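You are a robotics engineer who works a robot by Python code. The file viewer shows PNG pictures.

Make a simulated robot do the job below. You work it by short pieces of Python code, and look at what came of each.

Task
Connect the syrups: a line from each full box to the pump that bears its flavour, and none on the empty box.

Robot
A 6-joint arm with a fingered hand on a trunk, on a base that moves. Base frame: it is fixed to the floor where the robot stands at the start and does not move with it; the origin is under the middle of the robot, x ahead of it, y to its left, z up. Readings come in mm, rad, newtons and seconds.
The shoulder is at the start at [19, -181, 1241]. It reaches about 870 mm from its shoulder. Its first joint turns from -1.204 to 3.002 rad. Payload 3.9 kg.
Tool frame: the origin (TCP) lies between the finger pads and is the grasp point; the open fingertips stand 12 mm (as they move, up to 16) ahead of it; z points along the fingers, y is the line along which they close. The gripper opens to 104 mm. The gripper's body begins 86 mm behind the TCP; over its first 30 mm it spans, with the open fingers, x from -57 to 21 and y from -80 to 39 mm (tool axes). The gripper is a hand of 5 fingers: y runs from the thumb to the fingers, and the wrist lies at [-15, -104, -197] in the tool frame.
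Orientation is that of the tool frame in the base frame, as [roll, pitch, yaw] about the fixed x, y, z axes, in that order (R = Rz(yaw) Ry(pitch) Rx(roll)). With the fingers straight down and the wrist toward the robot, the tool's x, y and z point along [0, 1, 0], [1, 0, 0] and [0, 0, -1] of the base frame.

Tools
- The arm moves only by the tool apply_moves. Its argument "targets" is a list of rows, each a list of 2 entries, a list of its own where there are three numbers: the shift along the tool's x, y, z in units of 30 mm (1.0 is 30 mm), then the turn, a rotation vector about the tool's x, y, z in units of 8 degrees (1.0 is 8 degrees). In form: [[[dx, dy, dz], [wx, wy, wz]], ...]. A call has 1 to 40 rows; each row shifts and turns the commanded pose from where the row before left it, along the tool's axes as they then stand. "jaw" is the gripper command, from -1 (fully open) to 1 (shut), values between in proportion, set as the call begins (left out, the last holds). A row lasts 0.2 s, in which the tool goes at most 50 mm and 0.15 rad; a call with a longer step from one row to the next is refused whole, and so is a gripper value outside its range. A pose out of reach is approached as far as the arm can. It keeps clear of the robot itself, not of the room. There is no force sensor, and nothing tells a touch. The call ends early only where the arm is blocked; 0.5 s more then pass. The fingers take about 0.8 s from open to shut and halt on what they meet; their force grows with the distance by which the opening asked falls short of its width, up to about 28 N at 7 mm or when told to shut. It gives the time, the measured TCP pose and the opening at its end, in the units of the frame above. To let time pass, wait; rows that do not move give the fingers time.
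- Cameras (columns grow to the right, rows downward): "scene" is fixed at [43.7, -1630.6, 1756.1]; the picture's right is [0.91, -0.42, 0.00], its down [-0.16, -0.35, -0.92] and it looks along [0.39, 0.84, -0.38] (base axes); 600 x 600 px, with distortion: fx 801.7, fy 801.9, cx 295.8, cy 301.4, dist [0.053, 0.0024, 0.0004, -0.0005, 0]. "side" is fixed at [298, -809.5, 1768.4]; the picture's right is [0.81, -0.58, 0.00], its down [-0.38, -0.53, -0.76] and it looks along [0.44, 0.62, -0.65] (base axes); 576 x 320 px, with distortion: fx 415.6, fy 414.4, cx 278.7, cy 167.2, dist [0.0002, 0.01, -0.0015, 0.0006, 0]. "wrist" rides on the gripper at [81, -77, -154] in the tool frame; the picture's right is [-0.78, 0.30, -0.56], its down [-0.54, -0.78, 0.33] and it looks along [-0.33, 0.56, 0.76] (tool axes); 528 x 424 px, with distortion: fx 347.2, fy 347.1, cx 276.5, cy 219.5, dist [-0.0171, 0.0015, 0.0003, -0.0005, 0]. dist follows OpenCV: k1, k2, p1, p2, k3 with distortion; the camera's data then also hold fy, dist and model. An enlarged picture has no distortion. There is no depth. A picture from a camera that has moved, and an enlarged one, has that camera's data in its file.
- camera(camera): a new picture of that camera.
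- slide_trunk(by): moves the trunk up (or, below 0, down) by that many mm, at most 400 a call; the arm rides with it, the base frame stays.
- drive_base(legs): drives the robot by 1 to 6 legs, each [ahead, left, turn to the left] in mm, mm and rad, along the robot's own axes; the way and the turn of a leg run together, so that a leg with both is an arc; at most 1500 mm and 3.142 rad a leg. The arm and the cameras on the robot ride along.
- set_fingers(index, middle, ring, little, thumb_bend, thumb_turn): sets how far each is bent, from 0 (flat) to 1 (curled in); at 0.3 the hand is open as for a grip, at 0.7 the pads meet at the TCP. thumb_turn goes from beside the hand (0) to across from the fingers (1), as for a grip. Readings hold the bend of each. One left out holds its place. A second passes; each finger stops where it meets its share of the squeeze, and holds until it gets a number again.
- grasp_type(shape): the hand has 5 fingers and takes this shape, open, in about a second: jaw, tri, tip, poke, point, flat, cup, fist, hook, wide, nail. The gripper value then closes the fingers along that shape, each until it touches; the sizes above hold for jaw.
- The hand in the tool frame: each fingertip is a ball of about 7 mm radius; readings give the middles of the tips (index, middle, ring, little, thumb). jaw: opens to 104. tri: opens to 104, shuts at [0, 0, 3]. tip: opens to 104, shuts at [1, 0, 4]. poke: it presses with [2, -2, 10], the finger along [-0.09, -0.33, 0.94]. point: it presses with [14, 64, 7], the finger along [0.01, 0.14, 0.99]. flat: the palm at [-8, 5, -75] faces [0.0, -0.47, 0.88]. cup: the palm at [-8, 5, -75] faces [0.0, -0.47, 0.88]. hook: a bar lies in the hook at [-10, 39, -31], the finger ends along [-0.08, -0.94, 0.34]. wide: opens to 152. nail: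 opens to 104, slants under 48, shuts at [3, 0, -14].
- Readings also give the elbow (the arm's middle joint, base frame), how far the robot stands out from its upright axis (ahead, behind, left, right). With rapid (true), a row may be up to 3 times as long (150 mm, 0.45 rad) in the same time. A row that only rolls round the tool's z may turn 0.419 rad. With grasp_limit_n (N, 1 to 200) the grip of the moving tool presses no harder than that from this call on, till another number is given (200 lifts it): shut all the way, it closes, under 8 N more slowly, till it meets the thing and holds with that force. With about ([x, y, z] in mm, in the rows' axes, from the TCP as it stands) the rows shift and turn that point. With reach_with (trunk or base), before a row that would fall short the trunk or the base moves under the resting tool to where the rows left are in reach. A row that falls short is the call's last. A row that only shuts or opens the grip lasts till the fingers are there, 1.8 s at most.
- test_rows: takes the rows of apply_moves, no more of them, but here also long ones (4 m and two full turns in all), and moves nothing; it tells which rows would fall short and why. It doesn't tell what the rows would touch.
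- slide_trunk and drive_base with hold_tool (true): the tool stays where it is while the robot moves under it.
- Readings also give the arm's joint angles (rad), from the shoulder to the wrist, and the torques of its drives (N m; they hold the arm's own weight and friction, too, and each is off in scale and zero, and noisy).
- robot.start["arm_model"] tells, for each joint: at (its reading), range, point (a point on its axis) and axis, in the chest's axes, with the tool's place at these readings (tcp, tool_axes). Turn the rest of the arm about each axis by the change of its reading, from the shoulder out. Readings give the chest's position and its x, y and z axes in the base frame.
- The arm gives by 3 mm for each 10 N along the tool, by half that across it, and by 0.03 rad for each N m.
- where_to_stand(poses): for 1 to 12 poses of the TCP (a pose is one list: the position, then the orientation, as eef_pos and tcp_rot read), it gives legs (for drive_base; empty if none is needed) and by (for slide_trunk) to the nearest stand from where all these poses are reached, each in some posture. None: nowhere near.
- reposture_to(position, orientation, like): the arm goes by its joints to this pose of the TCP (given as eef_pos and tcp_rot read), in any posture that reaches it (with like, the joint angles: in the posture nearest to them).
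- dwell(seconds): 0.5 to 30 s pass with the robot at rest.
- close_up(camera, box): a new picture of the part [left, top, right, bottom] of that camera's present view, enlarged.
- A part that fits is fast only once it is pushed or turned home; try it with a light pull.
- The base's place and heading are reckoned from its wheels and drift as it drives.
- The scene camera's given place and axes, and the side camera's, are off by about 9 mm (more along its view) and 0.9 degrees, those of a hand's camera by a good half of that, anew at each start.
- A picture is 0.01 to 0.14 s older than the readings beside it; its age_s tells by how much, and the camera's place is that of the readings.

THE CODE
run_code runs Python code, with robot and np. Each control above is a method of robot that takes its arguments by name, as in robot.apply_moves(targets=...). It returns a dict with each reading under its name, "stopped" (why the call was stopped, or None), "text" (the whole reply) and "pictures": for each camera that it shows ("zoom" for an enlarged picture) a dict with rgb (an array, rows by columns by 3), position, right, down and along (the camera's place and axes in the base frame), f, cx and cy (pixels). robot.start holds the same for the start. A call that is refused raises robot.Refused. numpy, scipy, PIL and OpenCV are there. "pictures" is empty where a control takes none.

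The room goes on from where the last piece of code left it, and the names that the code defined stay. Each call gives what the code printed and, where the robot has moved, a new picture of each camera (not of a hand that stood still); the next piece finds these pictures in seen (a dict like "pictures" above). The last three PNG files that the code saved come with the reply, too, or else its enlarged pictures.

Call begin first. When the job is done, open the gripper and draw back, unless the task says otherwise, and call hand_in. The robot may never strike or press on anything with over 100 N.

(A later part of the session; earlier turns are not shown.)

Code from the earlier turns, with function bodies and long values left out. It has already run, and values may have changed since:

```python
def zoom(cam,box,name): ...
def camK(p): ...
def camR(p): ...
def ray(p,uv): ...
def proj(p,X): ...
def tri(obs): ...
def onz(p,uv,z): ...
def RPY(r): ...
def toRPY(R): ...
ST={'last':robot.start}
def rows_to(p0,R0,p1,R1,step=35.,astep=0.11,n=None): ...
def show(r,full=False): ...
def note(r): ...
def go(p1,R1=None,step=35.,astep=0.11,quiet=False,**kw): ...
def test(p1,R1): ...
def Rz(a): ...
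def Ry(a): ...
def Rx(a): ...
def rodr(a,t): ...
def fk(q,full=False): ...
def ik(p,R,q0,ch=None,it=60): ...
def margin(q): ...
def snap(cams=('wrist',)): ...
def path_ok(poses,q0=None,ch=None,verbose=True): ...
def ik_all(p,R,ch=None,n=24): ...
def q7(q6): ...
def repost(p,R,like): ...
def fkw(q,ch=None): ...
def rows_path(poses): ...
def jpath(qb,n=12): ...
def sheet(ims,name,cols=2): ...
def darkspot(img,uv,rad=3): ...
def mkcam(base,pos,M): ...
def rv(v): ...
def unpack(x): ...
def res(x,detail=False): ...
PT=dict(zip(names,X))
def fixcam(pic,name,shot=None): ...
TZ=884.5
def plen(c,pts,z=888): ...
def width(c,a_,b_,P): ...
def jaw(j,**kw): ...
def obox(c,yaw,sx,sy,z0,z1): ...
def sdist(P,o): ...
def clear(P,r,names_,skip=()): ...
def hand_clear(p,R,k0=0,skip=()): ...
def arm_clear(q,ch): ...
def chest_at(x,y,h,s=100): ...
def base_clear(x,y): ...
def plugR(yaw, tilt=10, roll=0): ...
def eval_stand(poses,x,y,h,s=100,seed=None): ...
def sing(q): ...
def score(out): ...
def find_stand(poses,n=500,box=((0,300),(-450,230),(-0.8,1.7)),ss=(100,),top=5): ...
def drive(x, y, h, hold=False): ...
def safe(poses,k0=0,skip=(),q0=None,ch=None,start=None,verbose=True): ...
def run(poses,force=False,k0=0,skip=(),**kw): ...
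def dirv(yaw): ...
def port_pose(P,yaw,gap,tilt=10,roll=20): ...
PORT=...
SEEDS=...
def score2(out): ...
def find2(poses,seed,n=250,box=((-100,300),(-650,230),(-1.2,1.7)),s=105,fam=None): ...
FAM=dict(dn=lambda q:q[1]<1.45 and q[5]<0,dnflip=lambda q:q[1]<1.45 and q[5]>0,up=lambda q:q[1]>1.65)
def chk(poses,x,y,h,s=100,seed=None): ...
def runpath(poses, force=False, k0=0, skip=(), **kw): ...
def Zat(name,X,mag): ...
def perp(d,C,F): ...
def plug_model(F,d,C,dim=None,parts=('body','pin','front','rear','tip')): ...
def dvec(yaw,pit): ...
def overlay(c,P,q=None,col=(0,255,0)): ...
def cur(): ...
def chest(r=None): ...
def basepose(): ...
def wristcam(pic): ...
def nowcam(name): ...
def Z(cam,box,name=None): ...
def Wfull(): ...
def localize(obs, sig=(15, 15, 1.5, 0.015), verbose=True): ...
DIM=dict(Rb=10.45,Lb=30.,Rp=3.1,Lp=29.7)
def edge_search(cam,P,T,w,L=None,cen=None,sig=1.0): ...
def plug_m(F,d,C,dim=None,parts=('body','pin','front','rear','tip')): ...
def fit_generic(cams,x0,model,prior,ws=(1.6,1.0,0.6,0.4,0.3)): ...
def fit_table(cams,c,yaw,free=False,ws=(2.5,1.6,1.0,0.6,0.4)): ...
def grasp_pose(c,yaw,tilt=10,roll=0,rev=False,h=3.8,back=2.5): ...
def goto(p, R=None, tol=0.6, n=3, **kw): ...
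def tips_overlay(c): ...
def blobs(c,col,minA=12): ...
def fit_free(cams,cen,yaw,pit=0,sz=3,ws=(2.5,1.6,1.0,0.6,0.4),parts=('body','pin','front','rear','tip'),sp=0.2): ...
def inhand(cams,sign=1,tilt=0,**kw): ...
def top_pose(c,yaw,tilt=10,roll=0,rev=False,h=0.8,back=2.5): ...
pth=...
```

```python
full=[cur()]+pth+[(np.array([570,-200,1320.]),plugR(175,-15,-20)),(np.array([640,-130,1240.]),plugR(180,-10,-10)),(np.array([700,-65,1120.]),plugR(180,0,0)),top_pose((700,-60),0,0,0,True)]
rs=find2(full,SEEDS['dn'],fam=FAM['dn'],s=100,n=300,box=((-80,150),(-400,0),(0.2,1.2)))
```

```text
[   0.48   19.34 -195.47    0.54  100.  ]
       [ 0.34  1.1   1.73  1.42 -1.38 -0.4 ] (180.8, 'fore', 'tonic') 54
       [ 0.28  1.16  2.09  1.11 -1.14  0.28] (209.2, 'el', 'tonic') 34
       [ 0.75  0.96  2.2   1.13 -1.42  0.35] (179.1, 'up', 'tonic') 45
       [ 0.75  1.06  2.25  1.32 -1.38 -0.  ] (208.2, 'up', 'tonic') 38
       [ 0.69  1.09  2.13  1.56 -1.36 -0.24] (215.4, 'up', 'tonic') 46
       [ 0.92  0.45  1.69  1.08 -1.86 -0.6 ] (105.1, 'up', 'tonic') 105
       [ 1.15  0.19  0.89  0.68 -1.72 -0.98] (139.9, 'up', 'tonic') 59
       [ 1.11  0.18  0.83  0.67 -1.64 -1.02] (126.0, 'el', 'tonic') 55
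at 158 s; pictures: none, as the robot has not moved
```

```python
if run([(np.array([660,-300,1130.]),plugR(140,0,-5))]+pth,k0=3,step=10,astep=0.07):
    note(robot.dwell(seconds=3))
    sheet([Zat('scene',[560,-180,1130],1.8)['rgb'],Zat('side',[560,-180,1130],1.5)['rgb']],'a.png',2)
```

```text
[ 660. -300. 1130.] err 0.0 marg 0.66 sing 56 [ 0.45  1.    1.62  1.06 -1.31 -0.04] (52.5, 'thumb', 'tonic') (167.9, 'el', 'tonic')
[ 640. -260. 1200.] err 0.0 marg 0.66 sing 51 [ 0.43  1.05  1.85  0.95 -1.24  0.25] (79.2, 'thumb', 'tonic') (174.6, 'el', 'tonic')
[ 600. -200. 1370.] err 0.0 marg 0.53 sing 49 [ 0.84  0.86  1.95  0.89 -1.48  0.24] (142.7, 'thumb', 'tonic') (175.5, 'up', 'tonic')
[ 570. -200. 1370.] err 0.0 marg 0.49 sing 56 [ 0.84  0.91  2.03  1.05 -1.51 -0.1 ] (290.4, 'thumb', 'tonic') (177.2, 'up', 'tonic')
t 159.0 pos [ 653.7 -309.6 1128.9] rot [3.054 0.003 2.425] w 12.8 stop None
   err [ 1.82   2.497 -1.815] [-0.096 -0.144 -0.152]
t 161.9 pos [ 632.7 -272.  1200. ] rot [ 2.88  -0.002  2.346] w 12.9 stop None
   err [ 0.228 -0.24  -0.715] [0.072 0.09  0.322]
t 166.2 pos [ 591.4 -211.4 1370.8] rot [2.617 0.005 2.423] w 12.9 stop None
   err [-2.025 -0.301  0.085] [-0.141 -0.256 -0.266]
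t 168.2 pos [ 566.2 -210.4 1371.8] rot [2.681 0.306 2.715] w 13.5 stop None
   err [2.763 0.3   1.085] [0.209 0.482 0.208]
at 171 s; pictures: scene, wrist, side, a.png
```

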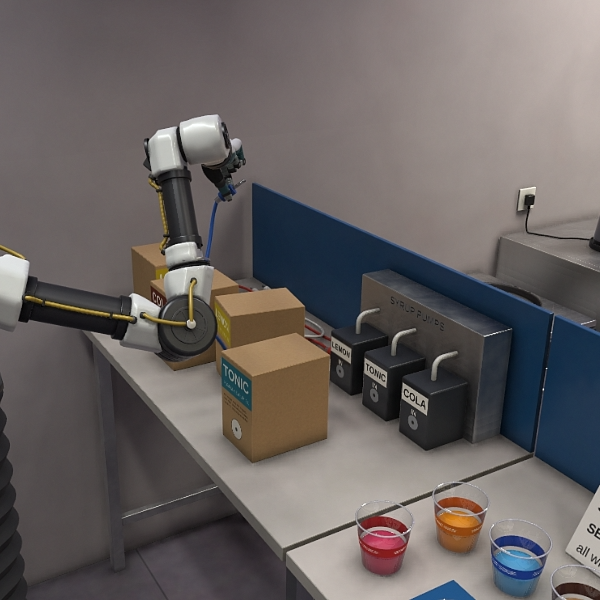

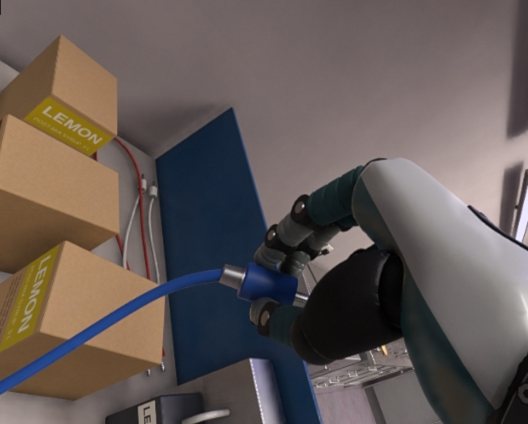

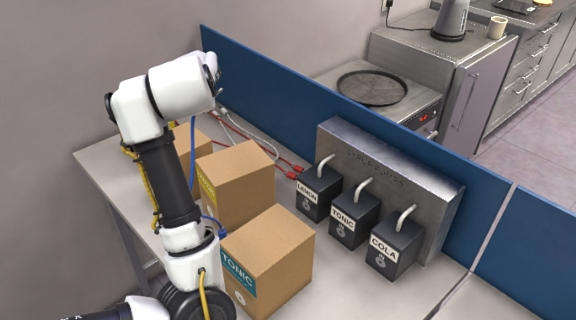

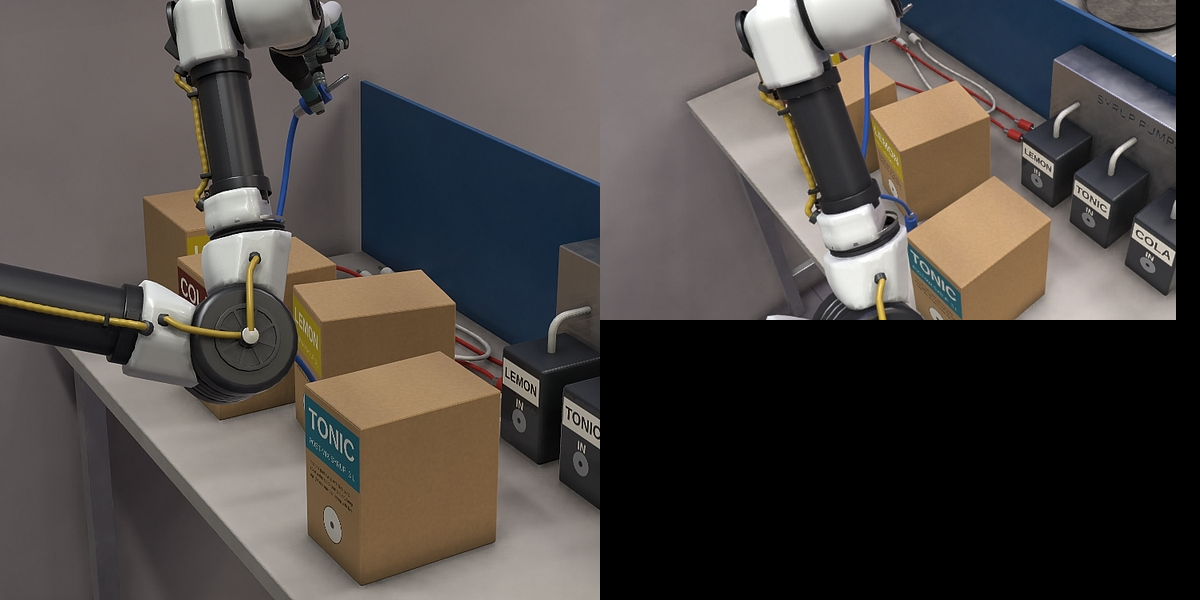

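```python
if run([(np.array([570,-190,1290.]),plugR(172,-15,-20)),(np.array([620,-140,1220.]),plugR(180,-10,-10))],k0=3,step=10,astep=0.07):
    drive(45,-200,0.78,hold=True)
    if run([(np.array([700,-65,1130.]),plugR(180,0,0))],k0=3,step=10,astep=0.07):
        sheet([Zat('scene',[620,-120,1030],3)['rgb'],Zat('side',[620,-120,1030],2.5)['rgb']],'a.png',2)
```

```text
[ 570. -190. 1290.] err 0.0 marg 0.50 sing 55 [ 0.66  0.98  1.96  1.24 -1.38 -0.23] (217.7, 'thumb', 'tonic') (193.4, 'up', 'tonic')
[ 620. -140. 1220.] err 0.0 marg 0.31 sing 68 [ 0.94  0.58  1.47  1.01 -1.7  -0.67] (164.6, 'thumb', 'lemon') (152.2, 'up', 'tonic')
t 175.0 pos [ 563.4 -200.4 1290.2] rot [2.781 0.253 2.898] w 13.2 stop None
   err [-0.195  0.255 -0.515] [-0.083 -0.412  0.189]
t 178.0 pos [ 614.2 -151.2 1219.9] rot [2.969 0.167 3.092] w 13.2 stop None
   err [-0.18   0.252 -0.815] [-0.249  0.286 -0.226]
t 181.2 pos [ 613.7 -152.7 1221.1] rot [2.969 0.169 3.092] w 13.2 stop None
  base [  30.575 -211.075    0.783]
t 182.5 pos [ 613.5 -153.  1221.3] rot [2.968 0.169 3.089] w 13.3 stop None
  base [  41.058 -203.608    0.781]
[ 700.  -65. 1130.] err 0.0 marg 0.21 sing 36 [ 0.85  0.54  1.4   0.96 -1.8  -0.67] (70.0, 'thumb', 'lemon') (59.6, 'up', 'tonic')
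t 186.0 pos [ 695.5  -76.4 1130.2] rot [ 3.139 -0.002  3.126] w 13.4 stop None
   err [-0.073  1.328 -0.515] [0.149 0.115 0.013]
at 186 s; pictures: scene, wrist, side, a.png
```

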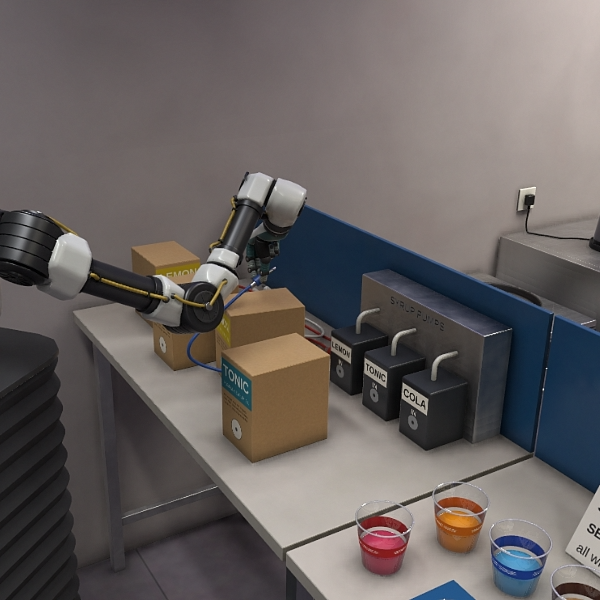

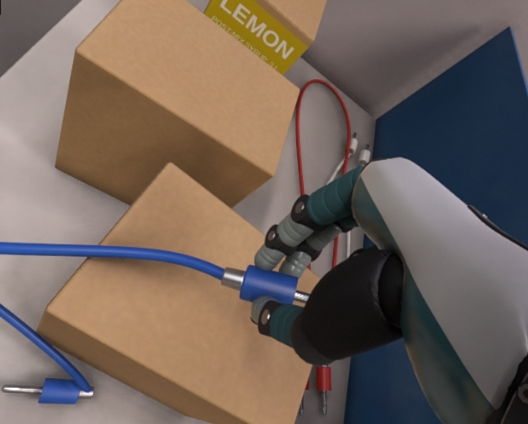

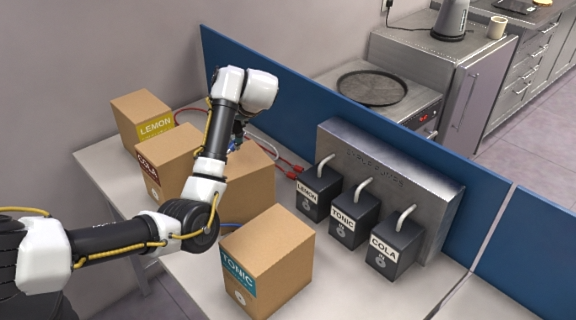

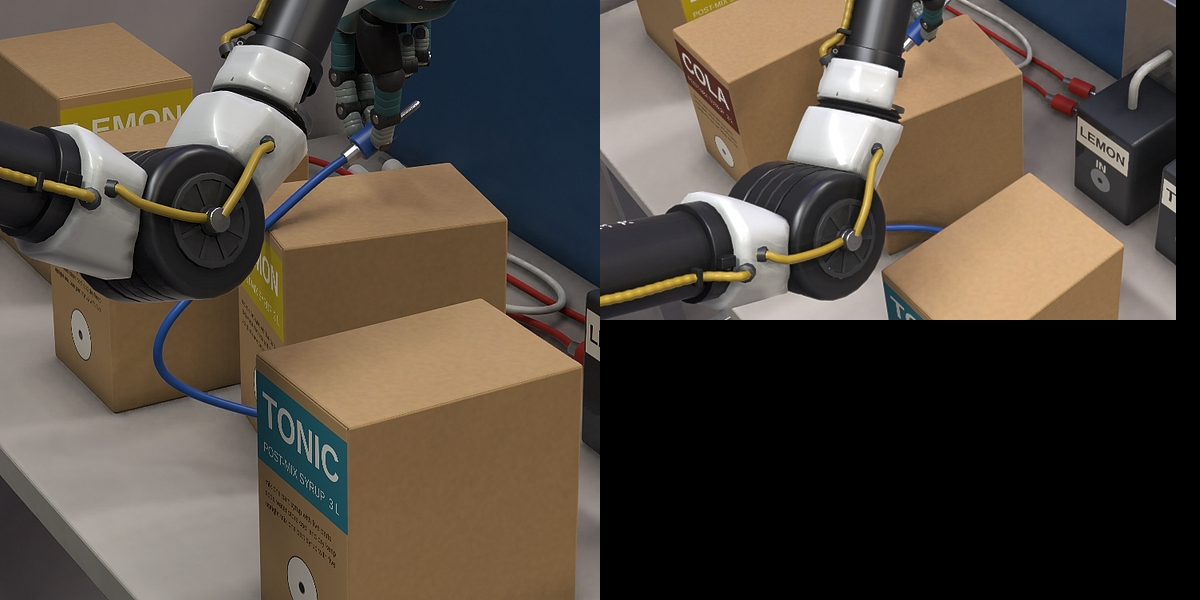

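```python
cf=Wfull()
PT['LtFL']=np.array([618,6,1069.7]);PT['LtFR']=np.array([612.7,-114,1069.7])
localize([(cf,(170,162),PT['LtFL']),(cf,(46,309),PT['LtFR']),(cf,(38,330),PT['LbFR'])])
print('cola corners',onz(cf,(75,51),1069.7),onz(cf,(274,175),1069.7),onz(cf,(55,166),TZ),onz(cf,(301,88),1069.7))
print('B',onz(cf,(60,392),894.8),onz(cf,(3,389),894.8))
print('red',onz(cf,(324,378),894.8),onz(cf,(325,414),894.8))
p,R=top_pose((725,-60),0,0,0,True)
if run([(p+[0,0,20],R)],k0=3,step=8):
    goto(p+[0,0,4],R,step=5,n=1)
    p,R=cur();sheet([Zat('wrist',p,2)['rgb'],Zat('scene',p,6)['rgb']],'a.png',2)
```

```text
loc shift [2.1 1.4 0.1] yaw 1.38 res mm [-0.8 -0.2  2.9 -1.7 -2.1  1.7]
cola corners [ 524.386   36.365 1069.7  ] [ 695.913   59.5   1069.7  ] [523.471  38.445 884.5  ] [ 682.025  183.858 1069.7  ]
B [ 658.011 -149.907  894.8  ] [ 616.908 -163.39   894.8  ]
red [947.52  -21.139 894.8  ] [963.233 -62.219 894.8  ]
[ 725.  -60. 1101.] err 0.0 marg 0.25 sing 83 [ 0.87  0.52  1.26  0.92 -1.72 -0.75] (41.1, 'thumb', 'lemon') (58.2, 'up', 'tonic')
t 187.4 pos [ 718.4  -74.3 1102.5] rot [-3.14  -0.002  3.103] w 13.4 stop None
   err [-0.153  0.708  0.781] [-0.091  0.115  0.073]
goto 1 at [ 726.7  -58.6 1089. ] err [1.7 1.4 3.9] [ 0.1 -0.3  0.1] w 13.5 None
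at 188 s; pictures: scene, wrist, side, a.png
```

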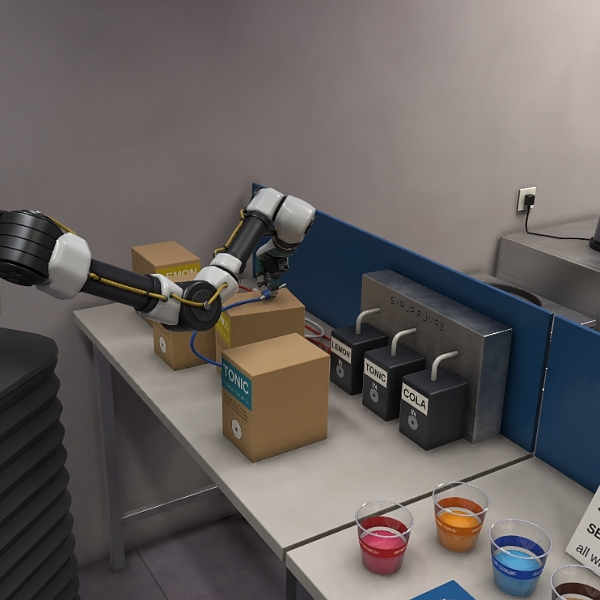

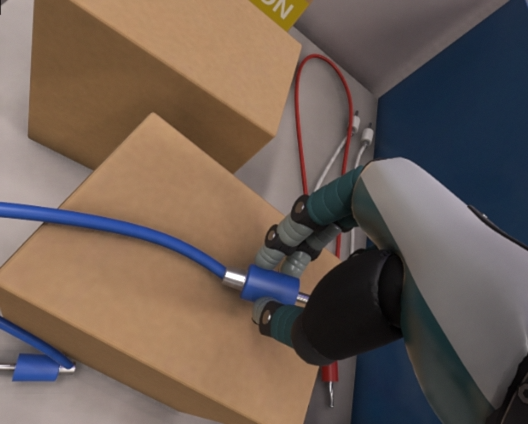

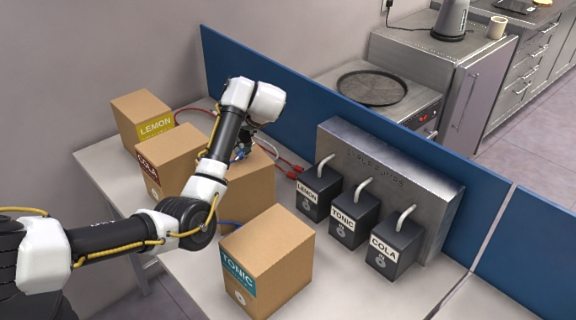

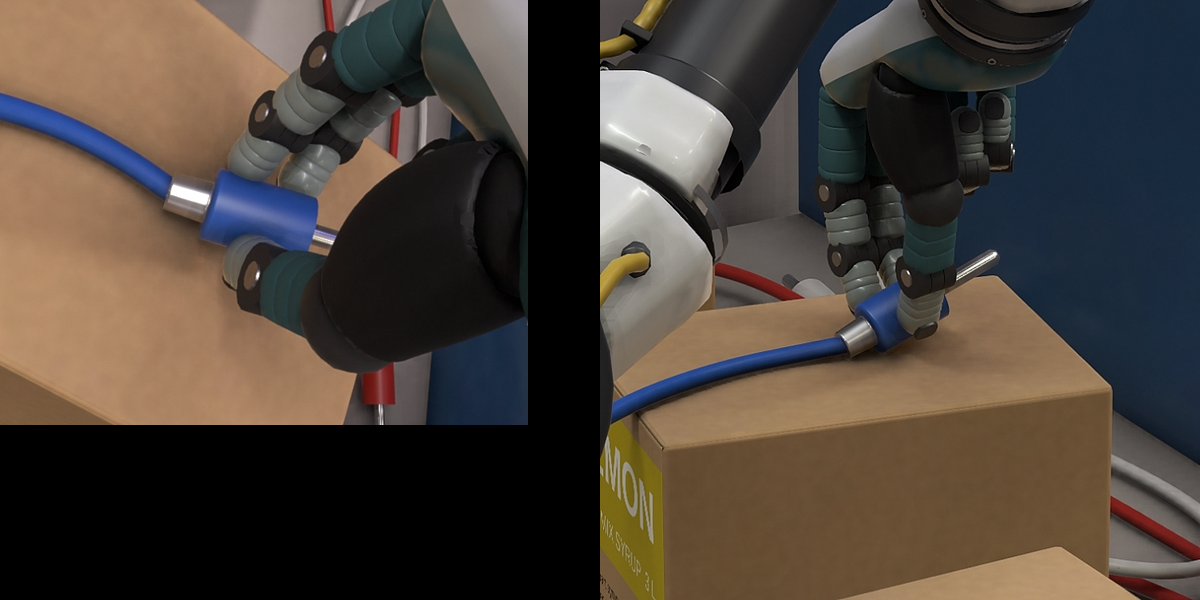

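```python
jaw(0.3);note(robot.dwell(seconds=1.5));print(cur()[0])
p,R=cur();sheet([Zat('wrist',p,2)['rgb'],Zat('scene',p,6)['rgb']],'a.png',2)
```

```text
jaw 0.3 w 36.7 [0.56, 0.56, 0.95, 0.96, 0.55, 1.0] [[8.6, 25.1, 4.7], [-7.3, 23.8, 4.1], [-24.8, -7.0, -56.0], [-35.9, -8.8, -62.0], [0.0, -25.8, 3.0]]
[ 725.563  -59.663 1084.481]
at 191 s; pictures: scene, wrist, side, a.png
```

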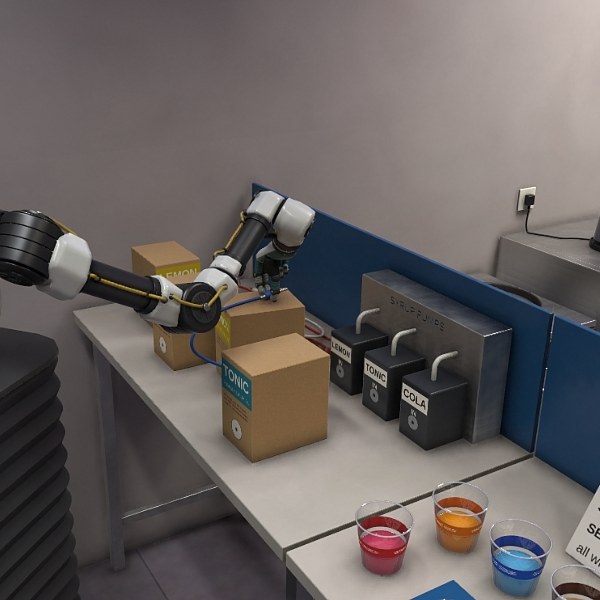

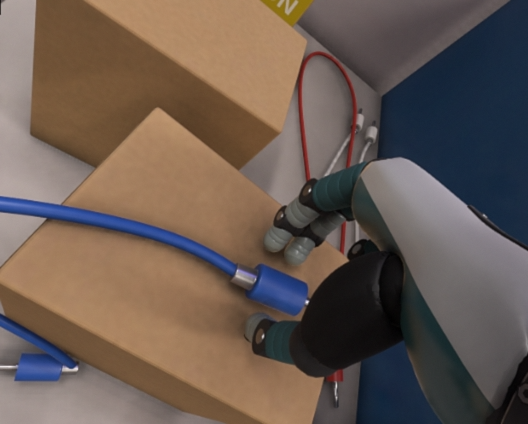

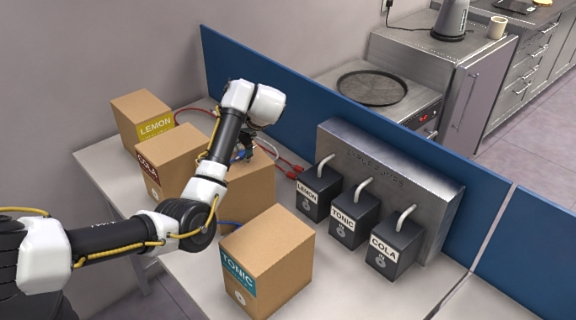

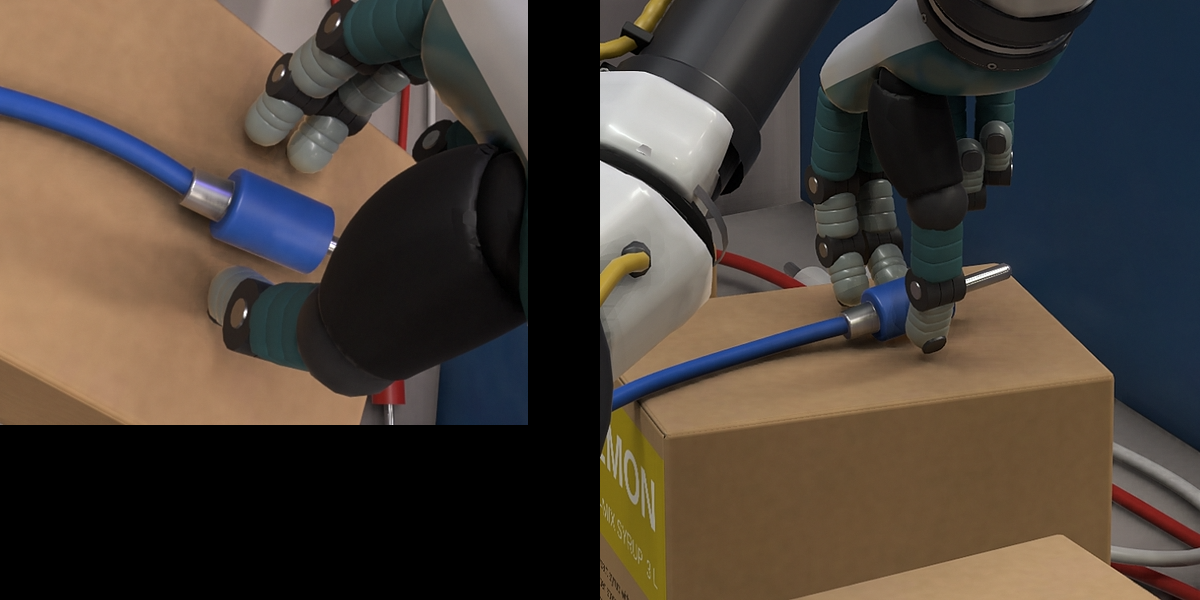

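```python
p,R=cur();goto(p+[0,0,70],R,step=15,n=1)
cams=[Zat('wrist',[728,-60,1081],3),Zat('scene',[728,-60,1081],6)]
cenA,yawA,pitA,o=fit_free(cams,[728,-60,1081],3,8,ws=(4,2.5,1.6,1.0,0.6));sheet(o,'a.png')
pf=top_pose(cenA,yawA,10+5,0)
rs=find2([(pf[0]+[0,0,50],pf[1]),pf],SEEDS['dn'],fam=FAM['dn'],s=100,n=300,box=((-100,250),(-400,220),(-0.4,1.0)))
rs=find2([port_pose(*PORT['LP'],35,10,25),port_pose(*PORT['LP'],0,10,25)],SEEDS['dn'],fam=FAM['dn'],s=100,n=300,box=((-100,250),(-500,220),(-0.4,1.3)))
for st in [(60,-100,0.45),(60,-200,0.6),(60,-300,0.8)]:
    chk([pf,port_pose(*PORT['LP'],35,10,25),port_pose(*PORT['LP'],0,10,25)],*st)
```

```text
goto 1 at [ 725.7  -60.6 1154.8] err [ 0.1 -0.9  0.3] [0. 0. 0.] w 36.7 None
centre [ 729.8  -61.5 1083.6] yaw 8.6 pitch 6.0 inl [0.54, 0.78]
   [  1.23 -46.84 135.18   0.48 100.  ]
       [ 1.08  0.34  0.76 -0.5  -1.64  1.62] (112.3, 'el', 'cola') 68
       [ 1.02  0.33  0.72 -0.49 -1.56  1.68] (90.0, 'el', 'cola') 64
   [   0.86   16.57 -416.66    1.01  100.  ]
       [ 0.85 -0.05  0.77 -0.26 -1.75  2.72] (54.0, 'fore', 'cola') 70
       [ 0.97  0.01  0.55 -0.23 -1.64  2.71] (36.5, 'fore', 'cola') 44
stand 60 -100 0.45 base clear 201
    [ 0.95 -0.17  0.89 -0.82 -1.83  1.88] (83.3, 'el', 'cola') 89 0.18
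    [ 0.34 -0.29  1.59 -0.56 -1.89  2.06] (26.3, 'fore', 'cola') 141 0.11
    [ 0.43 -0.22  1.47 -0.48 -1.88  2.09] (19.0, 'fore', 'cola') 144 0.13
stand 60 -200 0.6 base clear 211
    [ 1.08 -0.15  0.63 -0.77 -1.83  2.09] (106.8, 'fore', 'cola') 62 0.17
    [ 0.43 -0.31  1.44 -0.56 -1.89  2.26] (33.3, 'fore', 'cola') 137 0.09
    [ 0.51 -0.24  1.33 -0.48 -1.87  2.28] (21.8, 'fore', 'cola') 132 0.13
stand 60 -300 0.8 base clear 222
  no
at 193 s; pictures: scene, wrist, side, a.png
```

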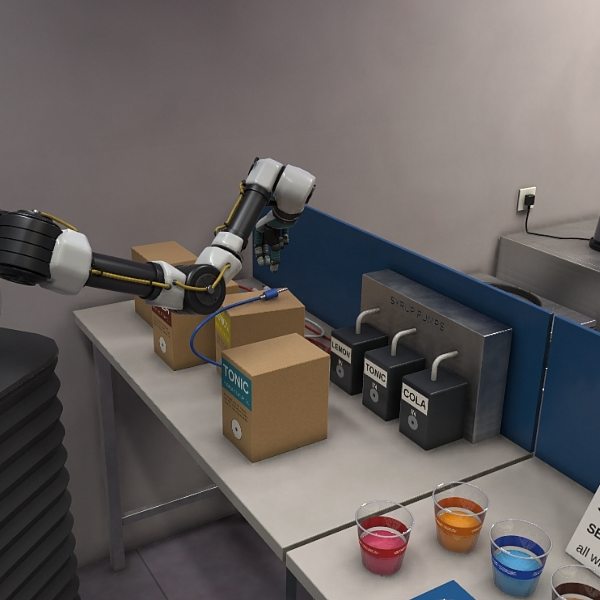

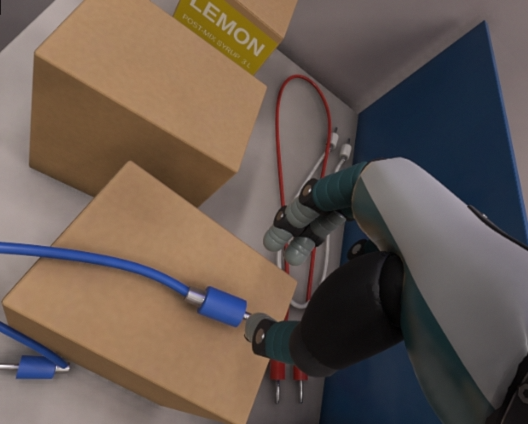

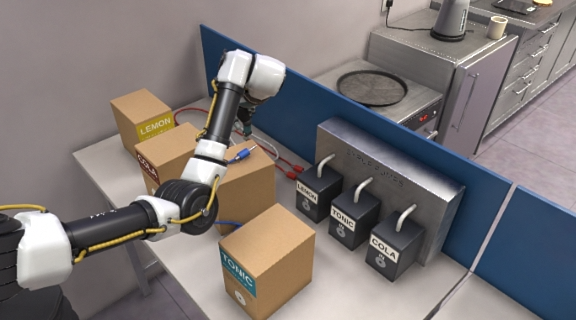

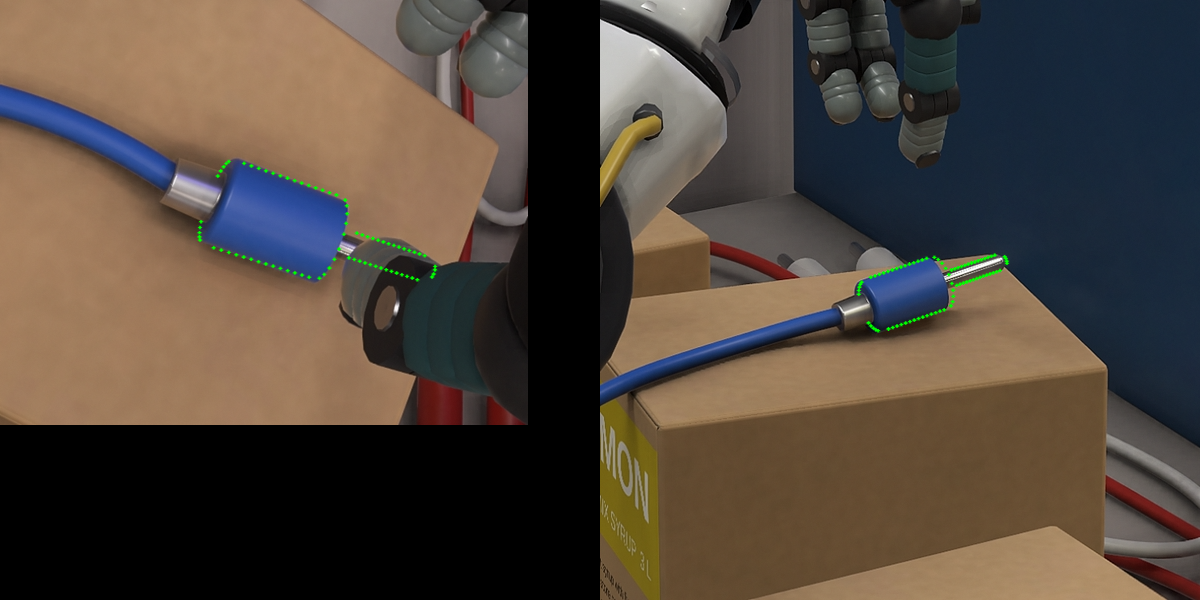

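```python
seq=[(pf[0]+[0,0,50],pf[1]),pf,(np.array([545,-52,1110.]),plugR(-2,25,10)),port_pose(*PORT['LP'],35,10,25),port_pose(*PORT['LP'],0,10,25)]
rs=find2(seq,SEEDS['dn'],fam=FAM['dn'],s=100,n=500,box=((-100,150),(-400,220),(0,1.1)))
```

```text
[  0.47  15.19 183.83  -0.02 100.  ]
       [ 1.25 -0.14  0.46 -0.69 -1.45  1.62] (143.0, 'el', 'cola') 43
       [ 1.2  -0.14  0.38 -0.7  -1.36  1.69] (112.2, 'fore', 'cola') 36
       [ 0.6  -0.26  1.71 -0.79 -1.86  1.47] (140.9, 'fore', 'cola') 138
       [ 0.53 -0.07  1.35 -0.29 -1.74  1.65] (20.2, 'fore', 'cola') 133
       [ 0.64 -0.06  1.15 -0.27 -1.66  1.68] (20.4, 'fore', 'cola') 113
at 193 s; pictures: none, as the robot has not moved
```

```python
for st in [(10,60,0.25),(0,20,0.38),(20,100,0.2)]: chk(seq,*st)
run([(np.array([690,-60,1180.]),plugR(120,0,-10)),(np.array([690,-60,1180.]),plugR(70,10,-10))])
```

```text
stand 10 60 0.25 base clear 159
    [ 1.11 -0.08  0.75 -0.72 -1.69  1.68] (112.8, 'el', 'cola') 75 0.32
    [ 1.05 -0.08  0.71 -0.72 -1.6   1.74] (90.9, 'el', 'cola') 71 0.32
    [ 0.55 -0.29  1.77 -0.94 -1.96  1.63] (143.4, 'fore', 'cola') 133 0.05
    [ 0.42 -0.06  1.52 -0.32 -1.85  1.88] (22.0, 'fore', 'cola') 147 0.15
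    [ 0.52 -0.03  1.36 -0.28 -1.8   1.89] (19.0, 'fore', 'cola') 134 0.21
stand 0 20 0.38 base clear 197
  no
stand 20 100 0.2 base clear 120
    [ 1.07 -0.07  0.83 -0.71 -1.68  1.6 ] (103.4, 'el', 'cola') 83 0.32
    [ 1.   -0.07  0.79 -0.71 -1.6   1.67] (81.3, 'el', 'cola') 80 0.33
    [ 0.53 -0.25  1.82 -0.89 -1.96  1.56] (138.5, 'fore', 'cola') 129 0.05
    [ 0.4  -0.03  1.55 -0.28 -1.86  1.82] (21.2, 'fore', 'cola') 144 0.15
    [ 0.5  -0.    1.4  -0.25 -1.8   1.84] (19.2, 'fore', 'cola') 136 0.21
[ 690.  -60. 1180.] err 0.0 marg 0.21 sing 85 [ 0.67  0.33  1.86  0.13 -1.73  0.26] (76.1, 'tt', 'lemon') (47.6, 'up', 'tonic')
[ 690.  -60. 1180.] err 0.0 marg 0.23 sing 104 [ 0.76  0.06  1.64 -0.61 -1.78  0.84] (96.8, 'tt', 'lemon') (67.3, 'up', 'tonic')
t 195.5 pos [ 682.1  -73.1 1180.4] rot [ 2.963 -0.006  2.054] w 36.7 stop None
   err [-1.472  0.46  -0.219] [ 0.414 -0.03  -0.031]
t 197.5 pos [ 684.5  -73.4 1180.8] rot [ 2.961 -0.169  1.213] w 36.7 stop None
   err [0.938 0.256 0.181] [-0.216 -0.132 -0.003]
at 198 s; pictures: scene, wrist, side
```

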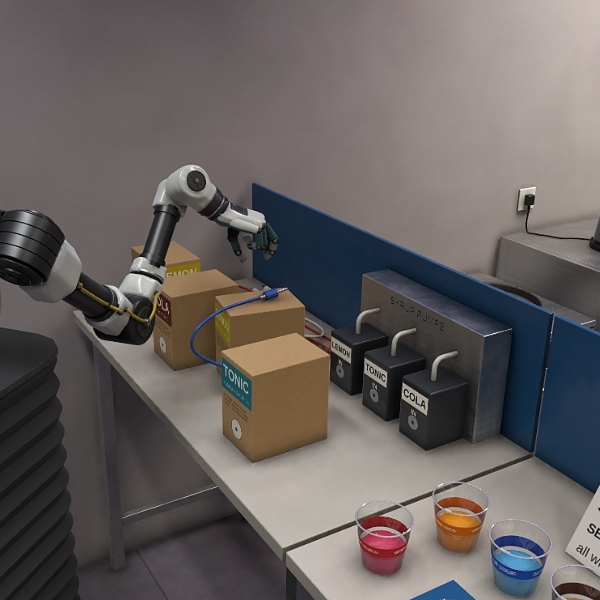

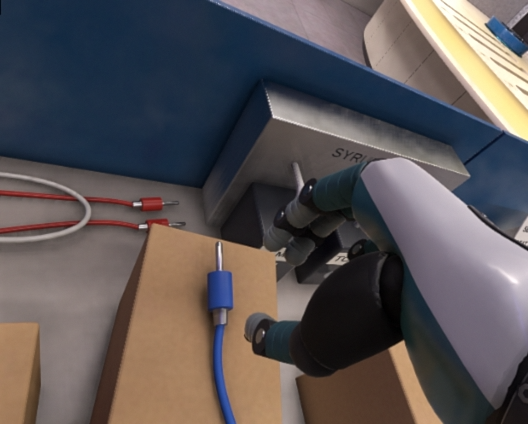

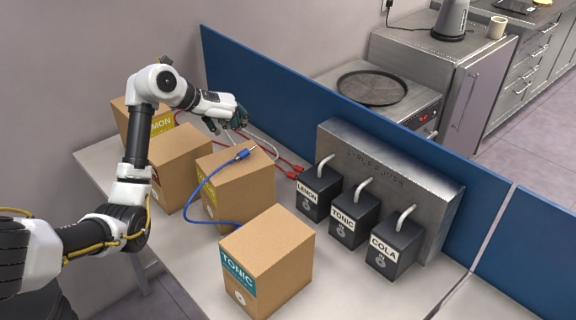

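```python
def drive_safe(x,y,h,order='tr'):
    b=basepose();q=np.array(ST['last']['joint angles']);cp,cR=chest();p,R=cur();worst=[(1e9,),(1e9,)];bc=1e9
    way=[(b[0]+(x-b[0])*s,b[1]+(y-b[1])*s,b[2]) for s in np.linspace(0,1,12)]+[(x,y,b[2]+(h-b[2])*s) for s in np.linspace(0,1,12)]
    if order=='rt': way=[(b[0],b[1],b[2]+(h-b[2])*s) for s in np.linspace(0,1,12)]+[(b[0]+(x-b[0])*s,b[1]+(y-b[1])*s,h) for s in np.linspace(0,1,12)]
    for xx,yy,hh in way:
        M=Rz(np.degrees(hh-b[2]));T=lambda P:M@(P-np.r_[b[:2],0])+np.array([xx,yy,0])
        worst[0]=min(worst[0],hand_clear(T(p),M@R));worst[1]=min(worst[1],arm_clear(q,(T(cp),M@cR)));bc=min(bc,base_clear(xx,yy))
    print('drive check',worst,round(bc));return min(worst[0][0],worst[1][0],bc)>20
def sdrive(x,y,h):
    if drive_safe(x,y,h): drive(x,y,h);return True
    if drive_safe(x,y,h,'rt'): b=basepose();drive(b[0],b[1],h);drive(x,y,h);return True
    print('NO DRIVE');return False
if sdrive(15,110,0.12):
    if run([(pf[0]+[0,0,70],pf[1])]):
        print(hand_clear(*cur()))
```

```text
drive check [(97.3, 'tt', 'cola'), (85.5, 'el', 'cola')] 109
t 201.6 pos [ 611.3 -175.1 1179.8] rot [ 2.958 -0.168  0.551] w 36.7 stop None
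  base [ 18.294 108.578   0.136]
[ 727.  -62. 1151.] err 0.0 marg 0.25 sing 72 [ 1.15 -0.12  0.73 -0.71 -1.66  1.6 ] (68.9, 'tm', 'lemon') (107.2, 'el', 'cola')
t 203.7 pos [ 721.1  -76.8 1150.6] rot [-3.138 -0.261  0.108] w 36.7 stop None
   err [ 0.332  0.209 -1.119] [ 0.19   0.075 -0.05 ]
(67.7, 'tm', 'lemon')
at 204 s; pictures: scene, wrist, side
```

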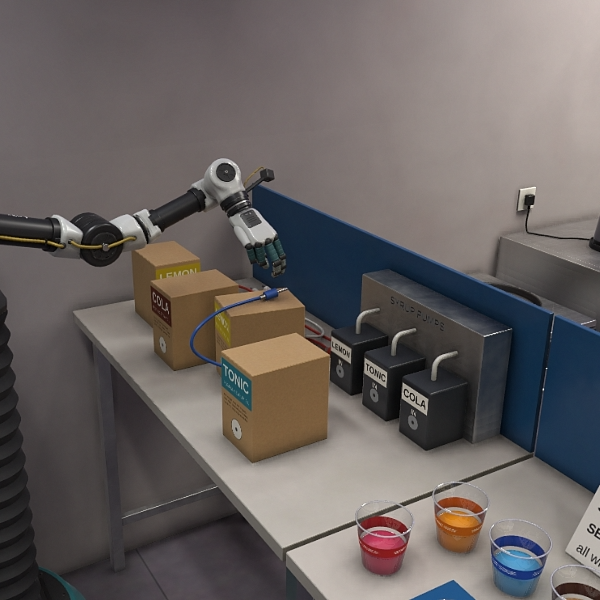

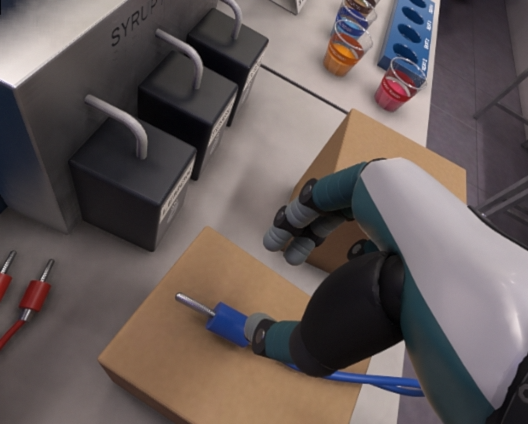

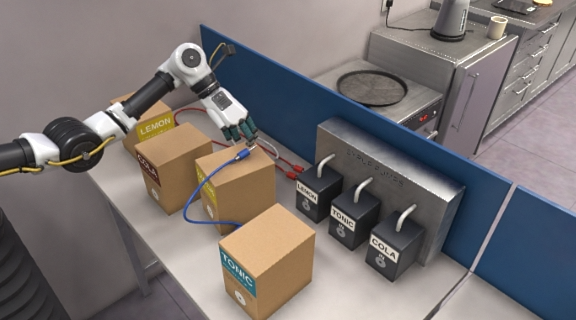

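```python
cf=Wfull()
PT['LtBL']=np.array([788.5,-5.5,1069.7]);PT['LtBR']=np.array([783,-125.7,1069.7])
localize([(cf,(98,359),PT['LtBL']),(cf,(207,226),PT['LtBR']),(cf,(352,109),PT['TtBR']),(cf,(466,170),PT['TtFR'])])
cw=Zat('wrist',cenA+[8,0,0],4);cn=Zat('scene',cenA,6);cs=Zat('side',cenA,6)
c1,y1,p1,o=fit_free([cn,cs],cenA,yawA,pitA,ws=(2.5,1.6,1.0,0.6))
c2,y2,p2,o2=fit_free([cw],c1,y1,p1,sz=0.5,ws=(4,2.5,1.6,1.0,0.6),sp=0.02)
sheet(o+o2,'a.png',3)
```

```text
loc shift [ -3.5 -12.7  -0.2] yaw -1.69 res mm [ 1.6  0.1 -1.6 -0.3 -0.5 -2.1  0.3  2.2]
centre [ 728.   -60.7 1082.9] yaw 5.5 pitch 7.5 inl [0.99, 1.0]
centre [ 726.2  -62.7 1082.8] yaw 4.5 pitch 8.0 inl [0.79]
at 204 s; pictures: a.png
```

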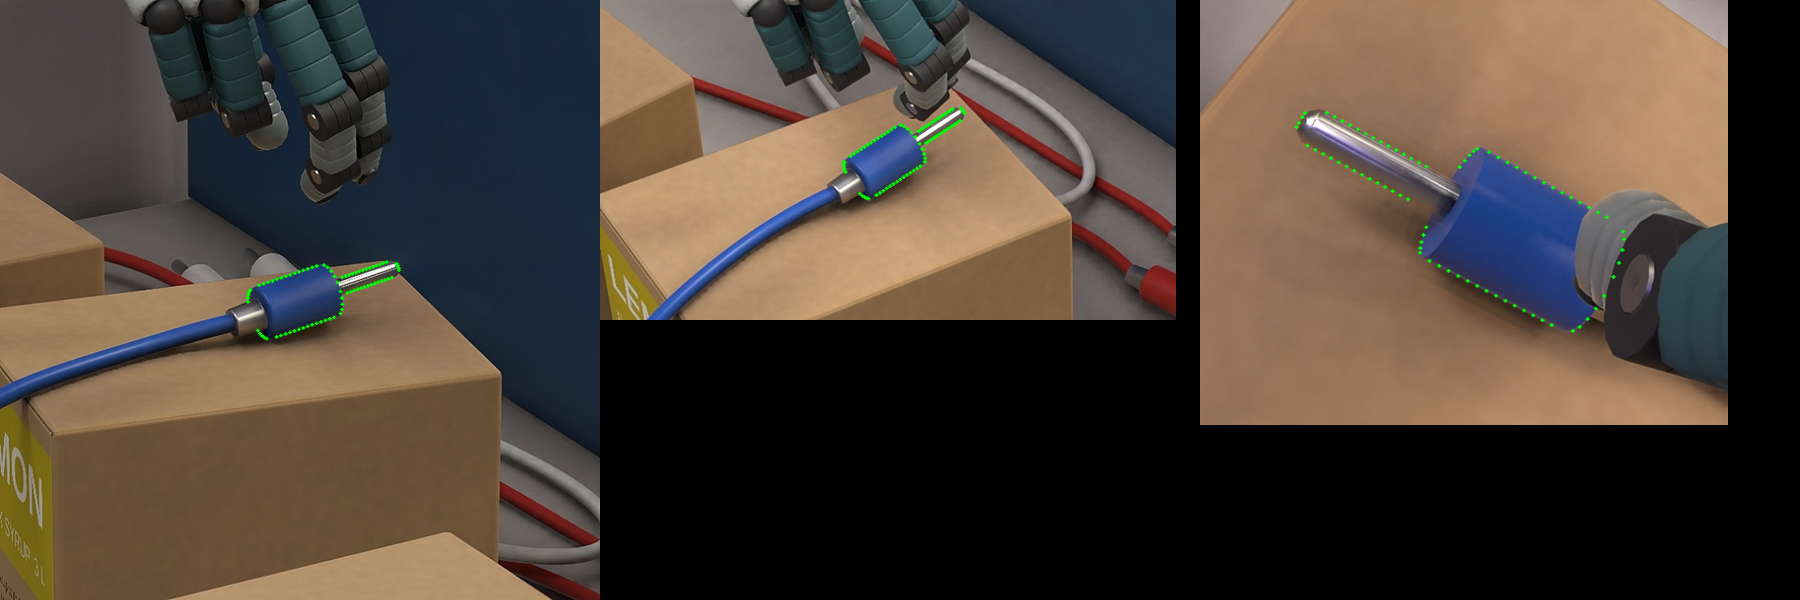

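```python
def gpose(c,yaw,pit=0,tilt=10,roll=0,back=2.5,zc=1.8):
    R=Rz(yaw)@Ry(-pit)@Rx(roll)@Ry(-tilt)@np.diag([1,-1,-1.]);d=dvec(np.radians(yaw),np.radians(pit))
    return np.array(c)-back*d-R@[0,0,zc],R
p,R=gpose(c2,5,7.5,10)
print([(p+R@t)[2]-7 for t in np.array(ST['last']['fingertips'])[[0,1,4]]])
if safe([(p+[0,0,20],R),(p,R)],3):
    goto(p+[0,0,20],R,step=15,n=1);goto(p+[0,0,6],R,step=7,n=1);goto(p,R,step=3,n=1)
    cw=Zat('wrist',c2,4);c3,y3,p3,o=fit_free([cw],c2,y2,p2,sz=0.5,sp=0.02);cw['rgb']=o[0]
    print('plug in tool',cur()[1].T@(c3-cur()[0]))
    sheet([tips_overlay(cw),tips_overlay(Zat('scene',c2,6)),Zat('side',c2,6)['rgb']],'a.png',3)
```

```text
[np.float64(1075.3313688272242), np.float64(1071.1223767855552), np.float64(1074.3666177677594)]
[ 723.  -63. 1104.] err 0.0 marg 0.26 sing 74 [ 1.07 -0.14  0.74 -0.75 -1.59  1.71] (41.3, 'pipR', 'lemon') (98.6, 'el', 'cola')
[ 723.  -63. 1084.] err 0.0 marg 0.26 sing 72 [ 1.04 -0.14  0.72 -0.75 -1.56  1.74] (21.3, 'pipR', 'lemon') (90.8, 'el', 'cola')
goto 1 at [ 721.6  -63.3 1105. ] err [-1.6 -0.4  0.8] [-0.3  0.1  0.1] w 36.7 None
goto 1 at [ 723.4  -62.4 1090.3] err [0.2 0.6 0.1] [0.2 0.  0.1] w 36.7 None
goto 1 at [ 725.4  -63.6 1084.4] err [ 2.2 -0.6  0.2] [-0.  -0.4 -0.3] w 37.0 None
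centre [ 727.8  -62.1 1083.6] yaw 4.0 pitch 7.7 inl [0.85]
plug in tool [ 2.098 -1.279  1.517]
at 207 s; pictures: scene, wrist, side, a.png
```

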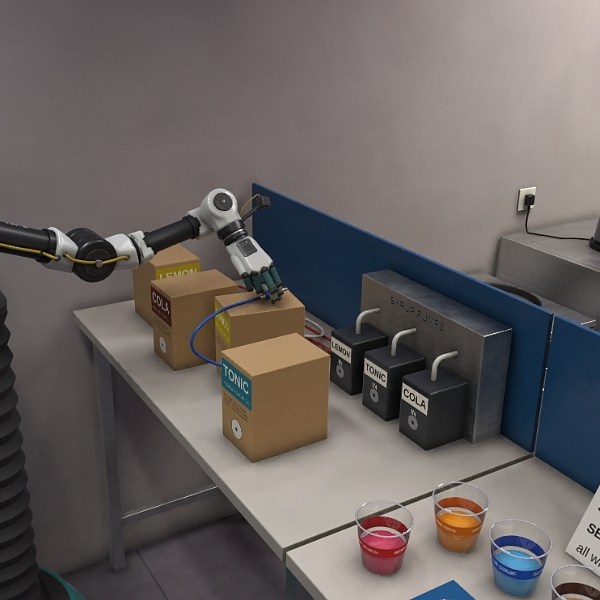

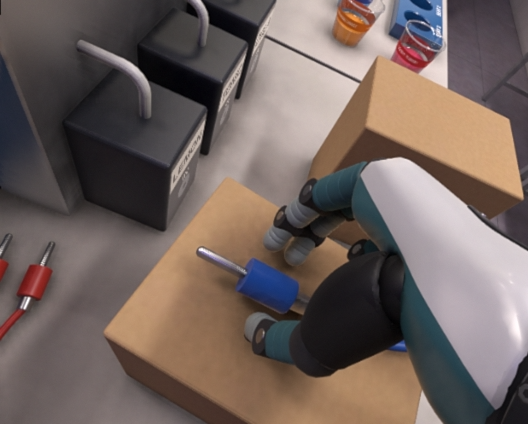

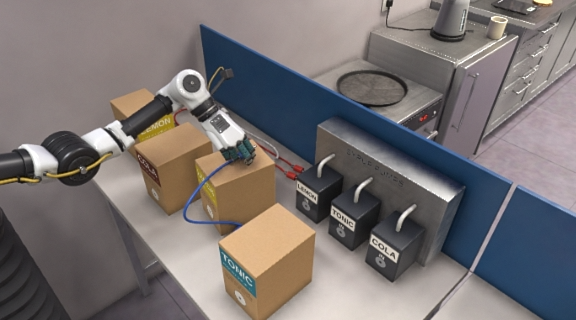

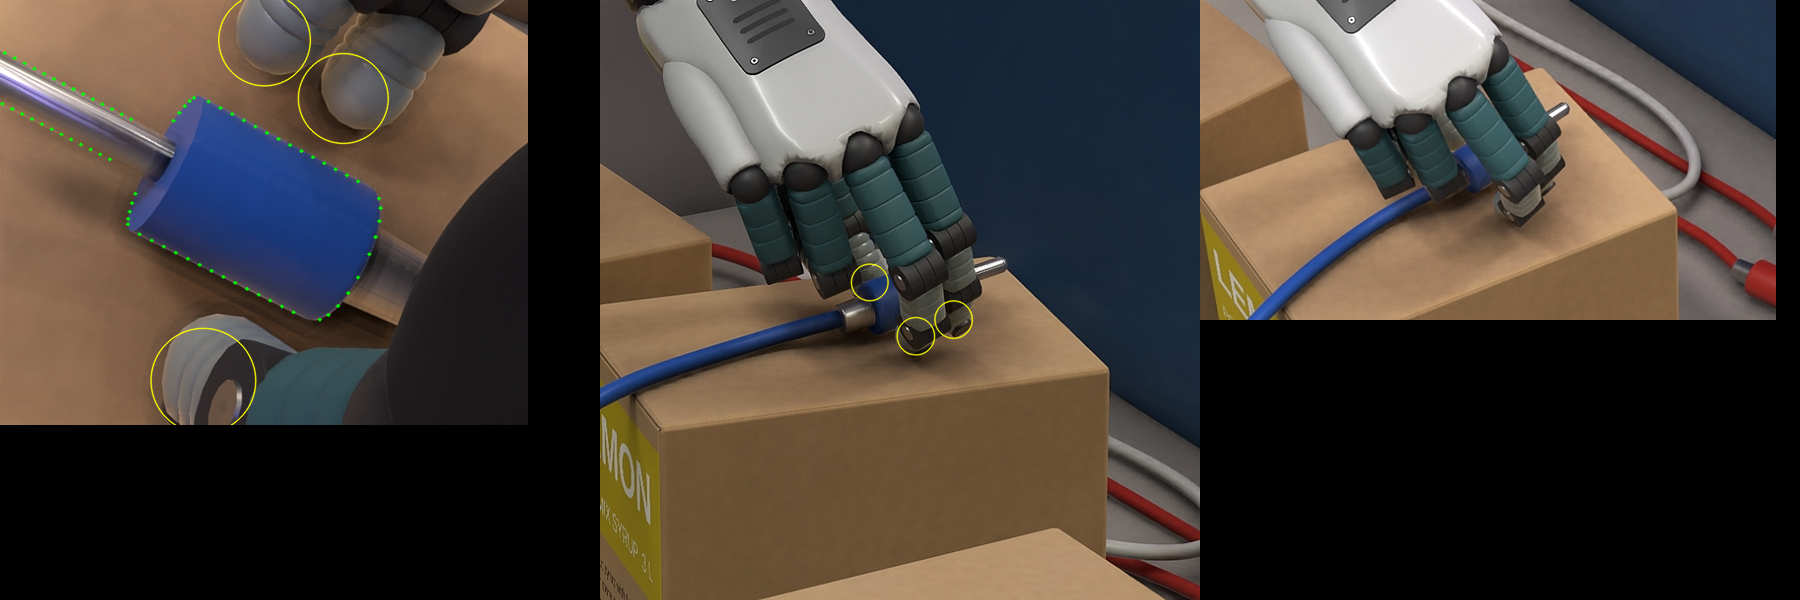

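```python
jaw(1.0,grasp_limit_n=20);note(robot.dwell(seconds=0.8));print(ST['last']['grip_width'])
goto(cur()[0]+[0,0,10],step=5,n=1)
def hold_fit(c0=None,d0=None,use=('wrist',),ws=(2.5,1.6,1.0,0.6,0.4)):
    p,R=cur();c0=np.array([2.3,0,2.]) if c0 is None else c0;d0=np.array([0.985,0,0.174]) if d0 is None else d0
    d=R@d0;cams=[Zat(n,p+R@(c0+14*d0),3.6 if n=='wrist' else 6) for n in use]
    cen,yaw,pit,o=fit_free(cams,p+R@c0,np.degrees(np.arctan2(d[1],d[0])),np.degrees(np.arcsin(d[2])),ws=ws,sz=5)
    dd=R.T@dvec(np.radians(yaw),np.radians(pit));cc=R.T@(cen-p);print('  in tool: centre',cc.round(1),'tilt %.1f side %.1f'%(np.degrees(np.arctan2(dd[2],dd[0])),np.degrees(np.arcsin(dd[1]))),'tip',(cc+(DIM['Lb']/2+DIM['Lp'])*dd).round(1))
    return cc,dd,o
hc,hd,o1=hold_fit()
note(robot.dwell(seconds=4));print(ST['last']['grip_width'],ST['last']['fingertips'])
hc,hd,o2=hold_fit(hc,hd)
sheet(o1+o2+[Zat('scene',cur()[0],6)['rgb']],'a.png',3)
```

```text
jaw 1.0 w 14.4 [0.65, 0.66, 0.98, 0.99, 0.62, 1.0] [[8.3, 13.4, 3.8], [-9.6, 13.2, 2.9], [-25.3, -6.6, -60.4], [-36.8, -7.8, -66.5], [-0.2, -17.6, 2.9]]
13.8
goto 1 at [ 723.5  -63.6 1093.3] err [-1.   0.9 -0.8] [-0.   0.1 -0.1] w 13.9 None
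centre [ 725.   -63.6 1091.9] yaw 4.7 pitch 5.8 inl [0.84]
  in tool: centre [1.  0.1 1.8] tilt 12.0 side -0.1 tip [44.5  0.1 11.1]
13.6 [[8.7, 12.5, 4.4], [-10.0, 13.5, 4.4], [-25.2, -4.0, -66.8], [-37.6, -5.9, -70.3], [-2.5, -16.3, 3.4]]
centre [ 724.9  -63.5 1091.6] yaw 7.0 pitch 6.6 inl [0.84]
  in tool: centre [ 0.5 -0.1  2. ] tilt 11.3 side -2.3 tip [44.1 -1.9 10.7]
at 214 s; pictures: scene, wrist, side, a.png
```

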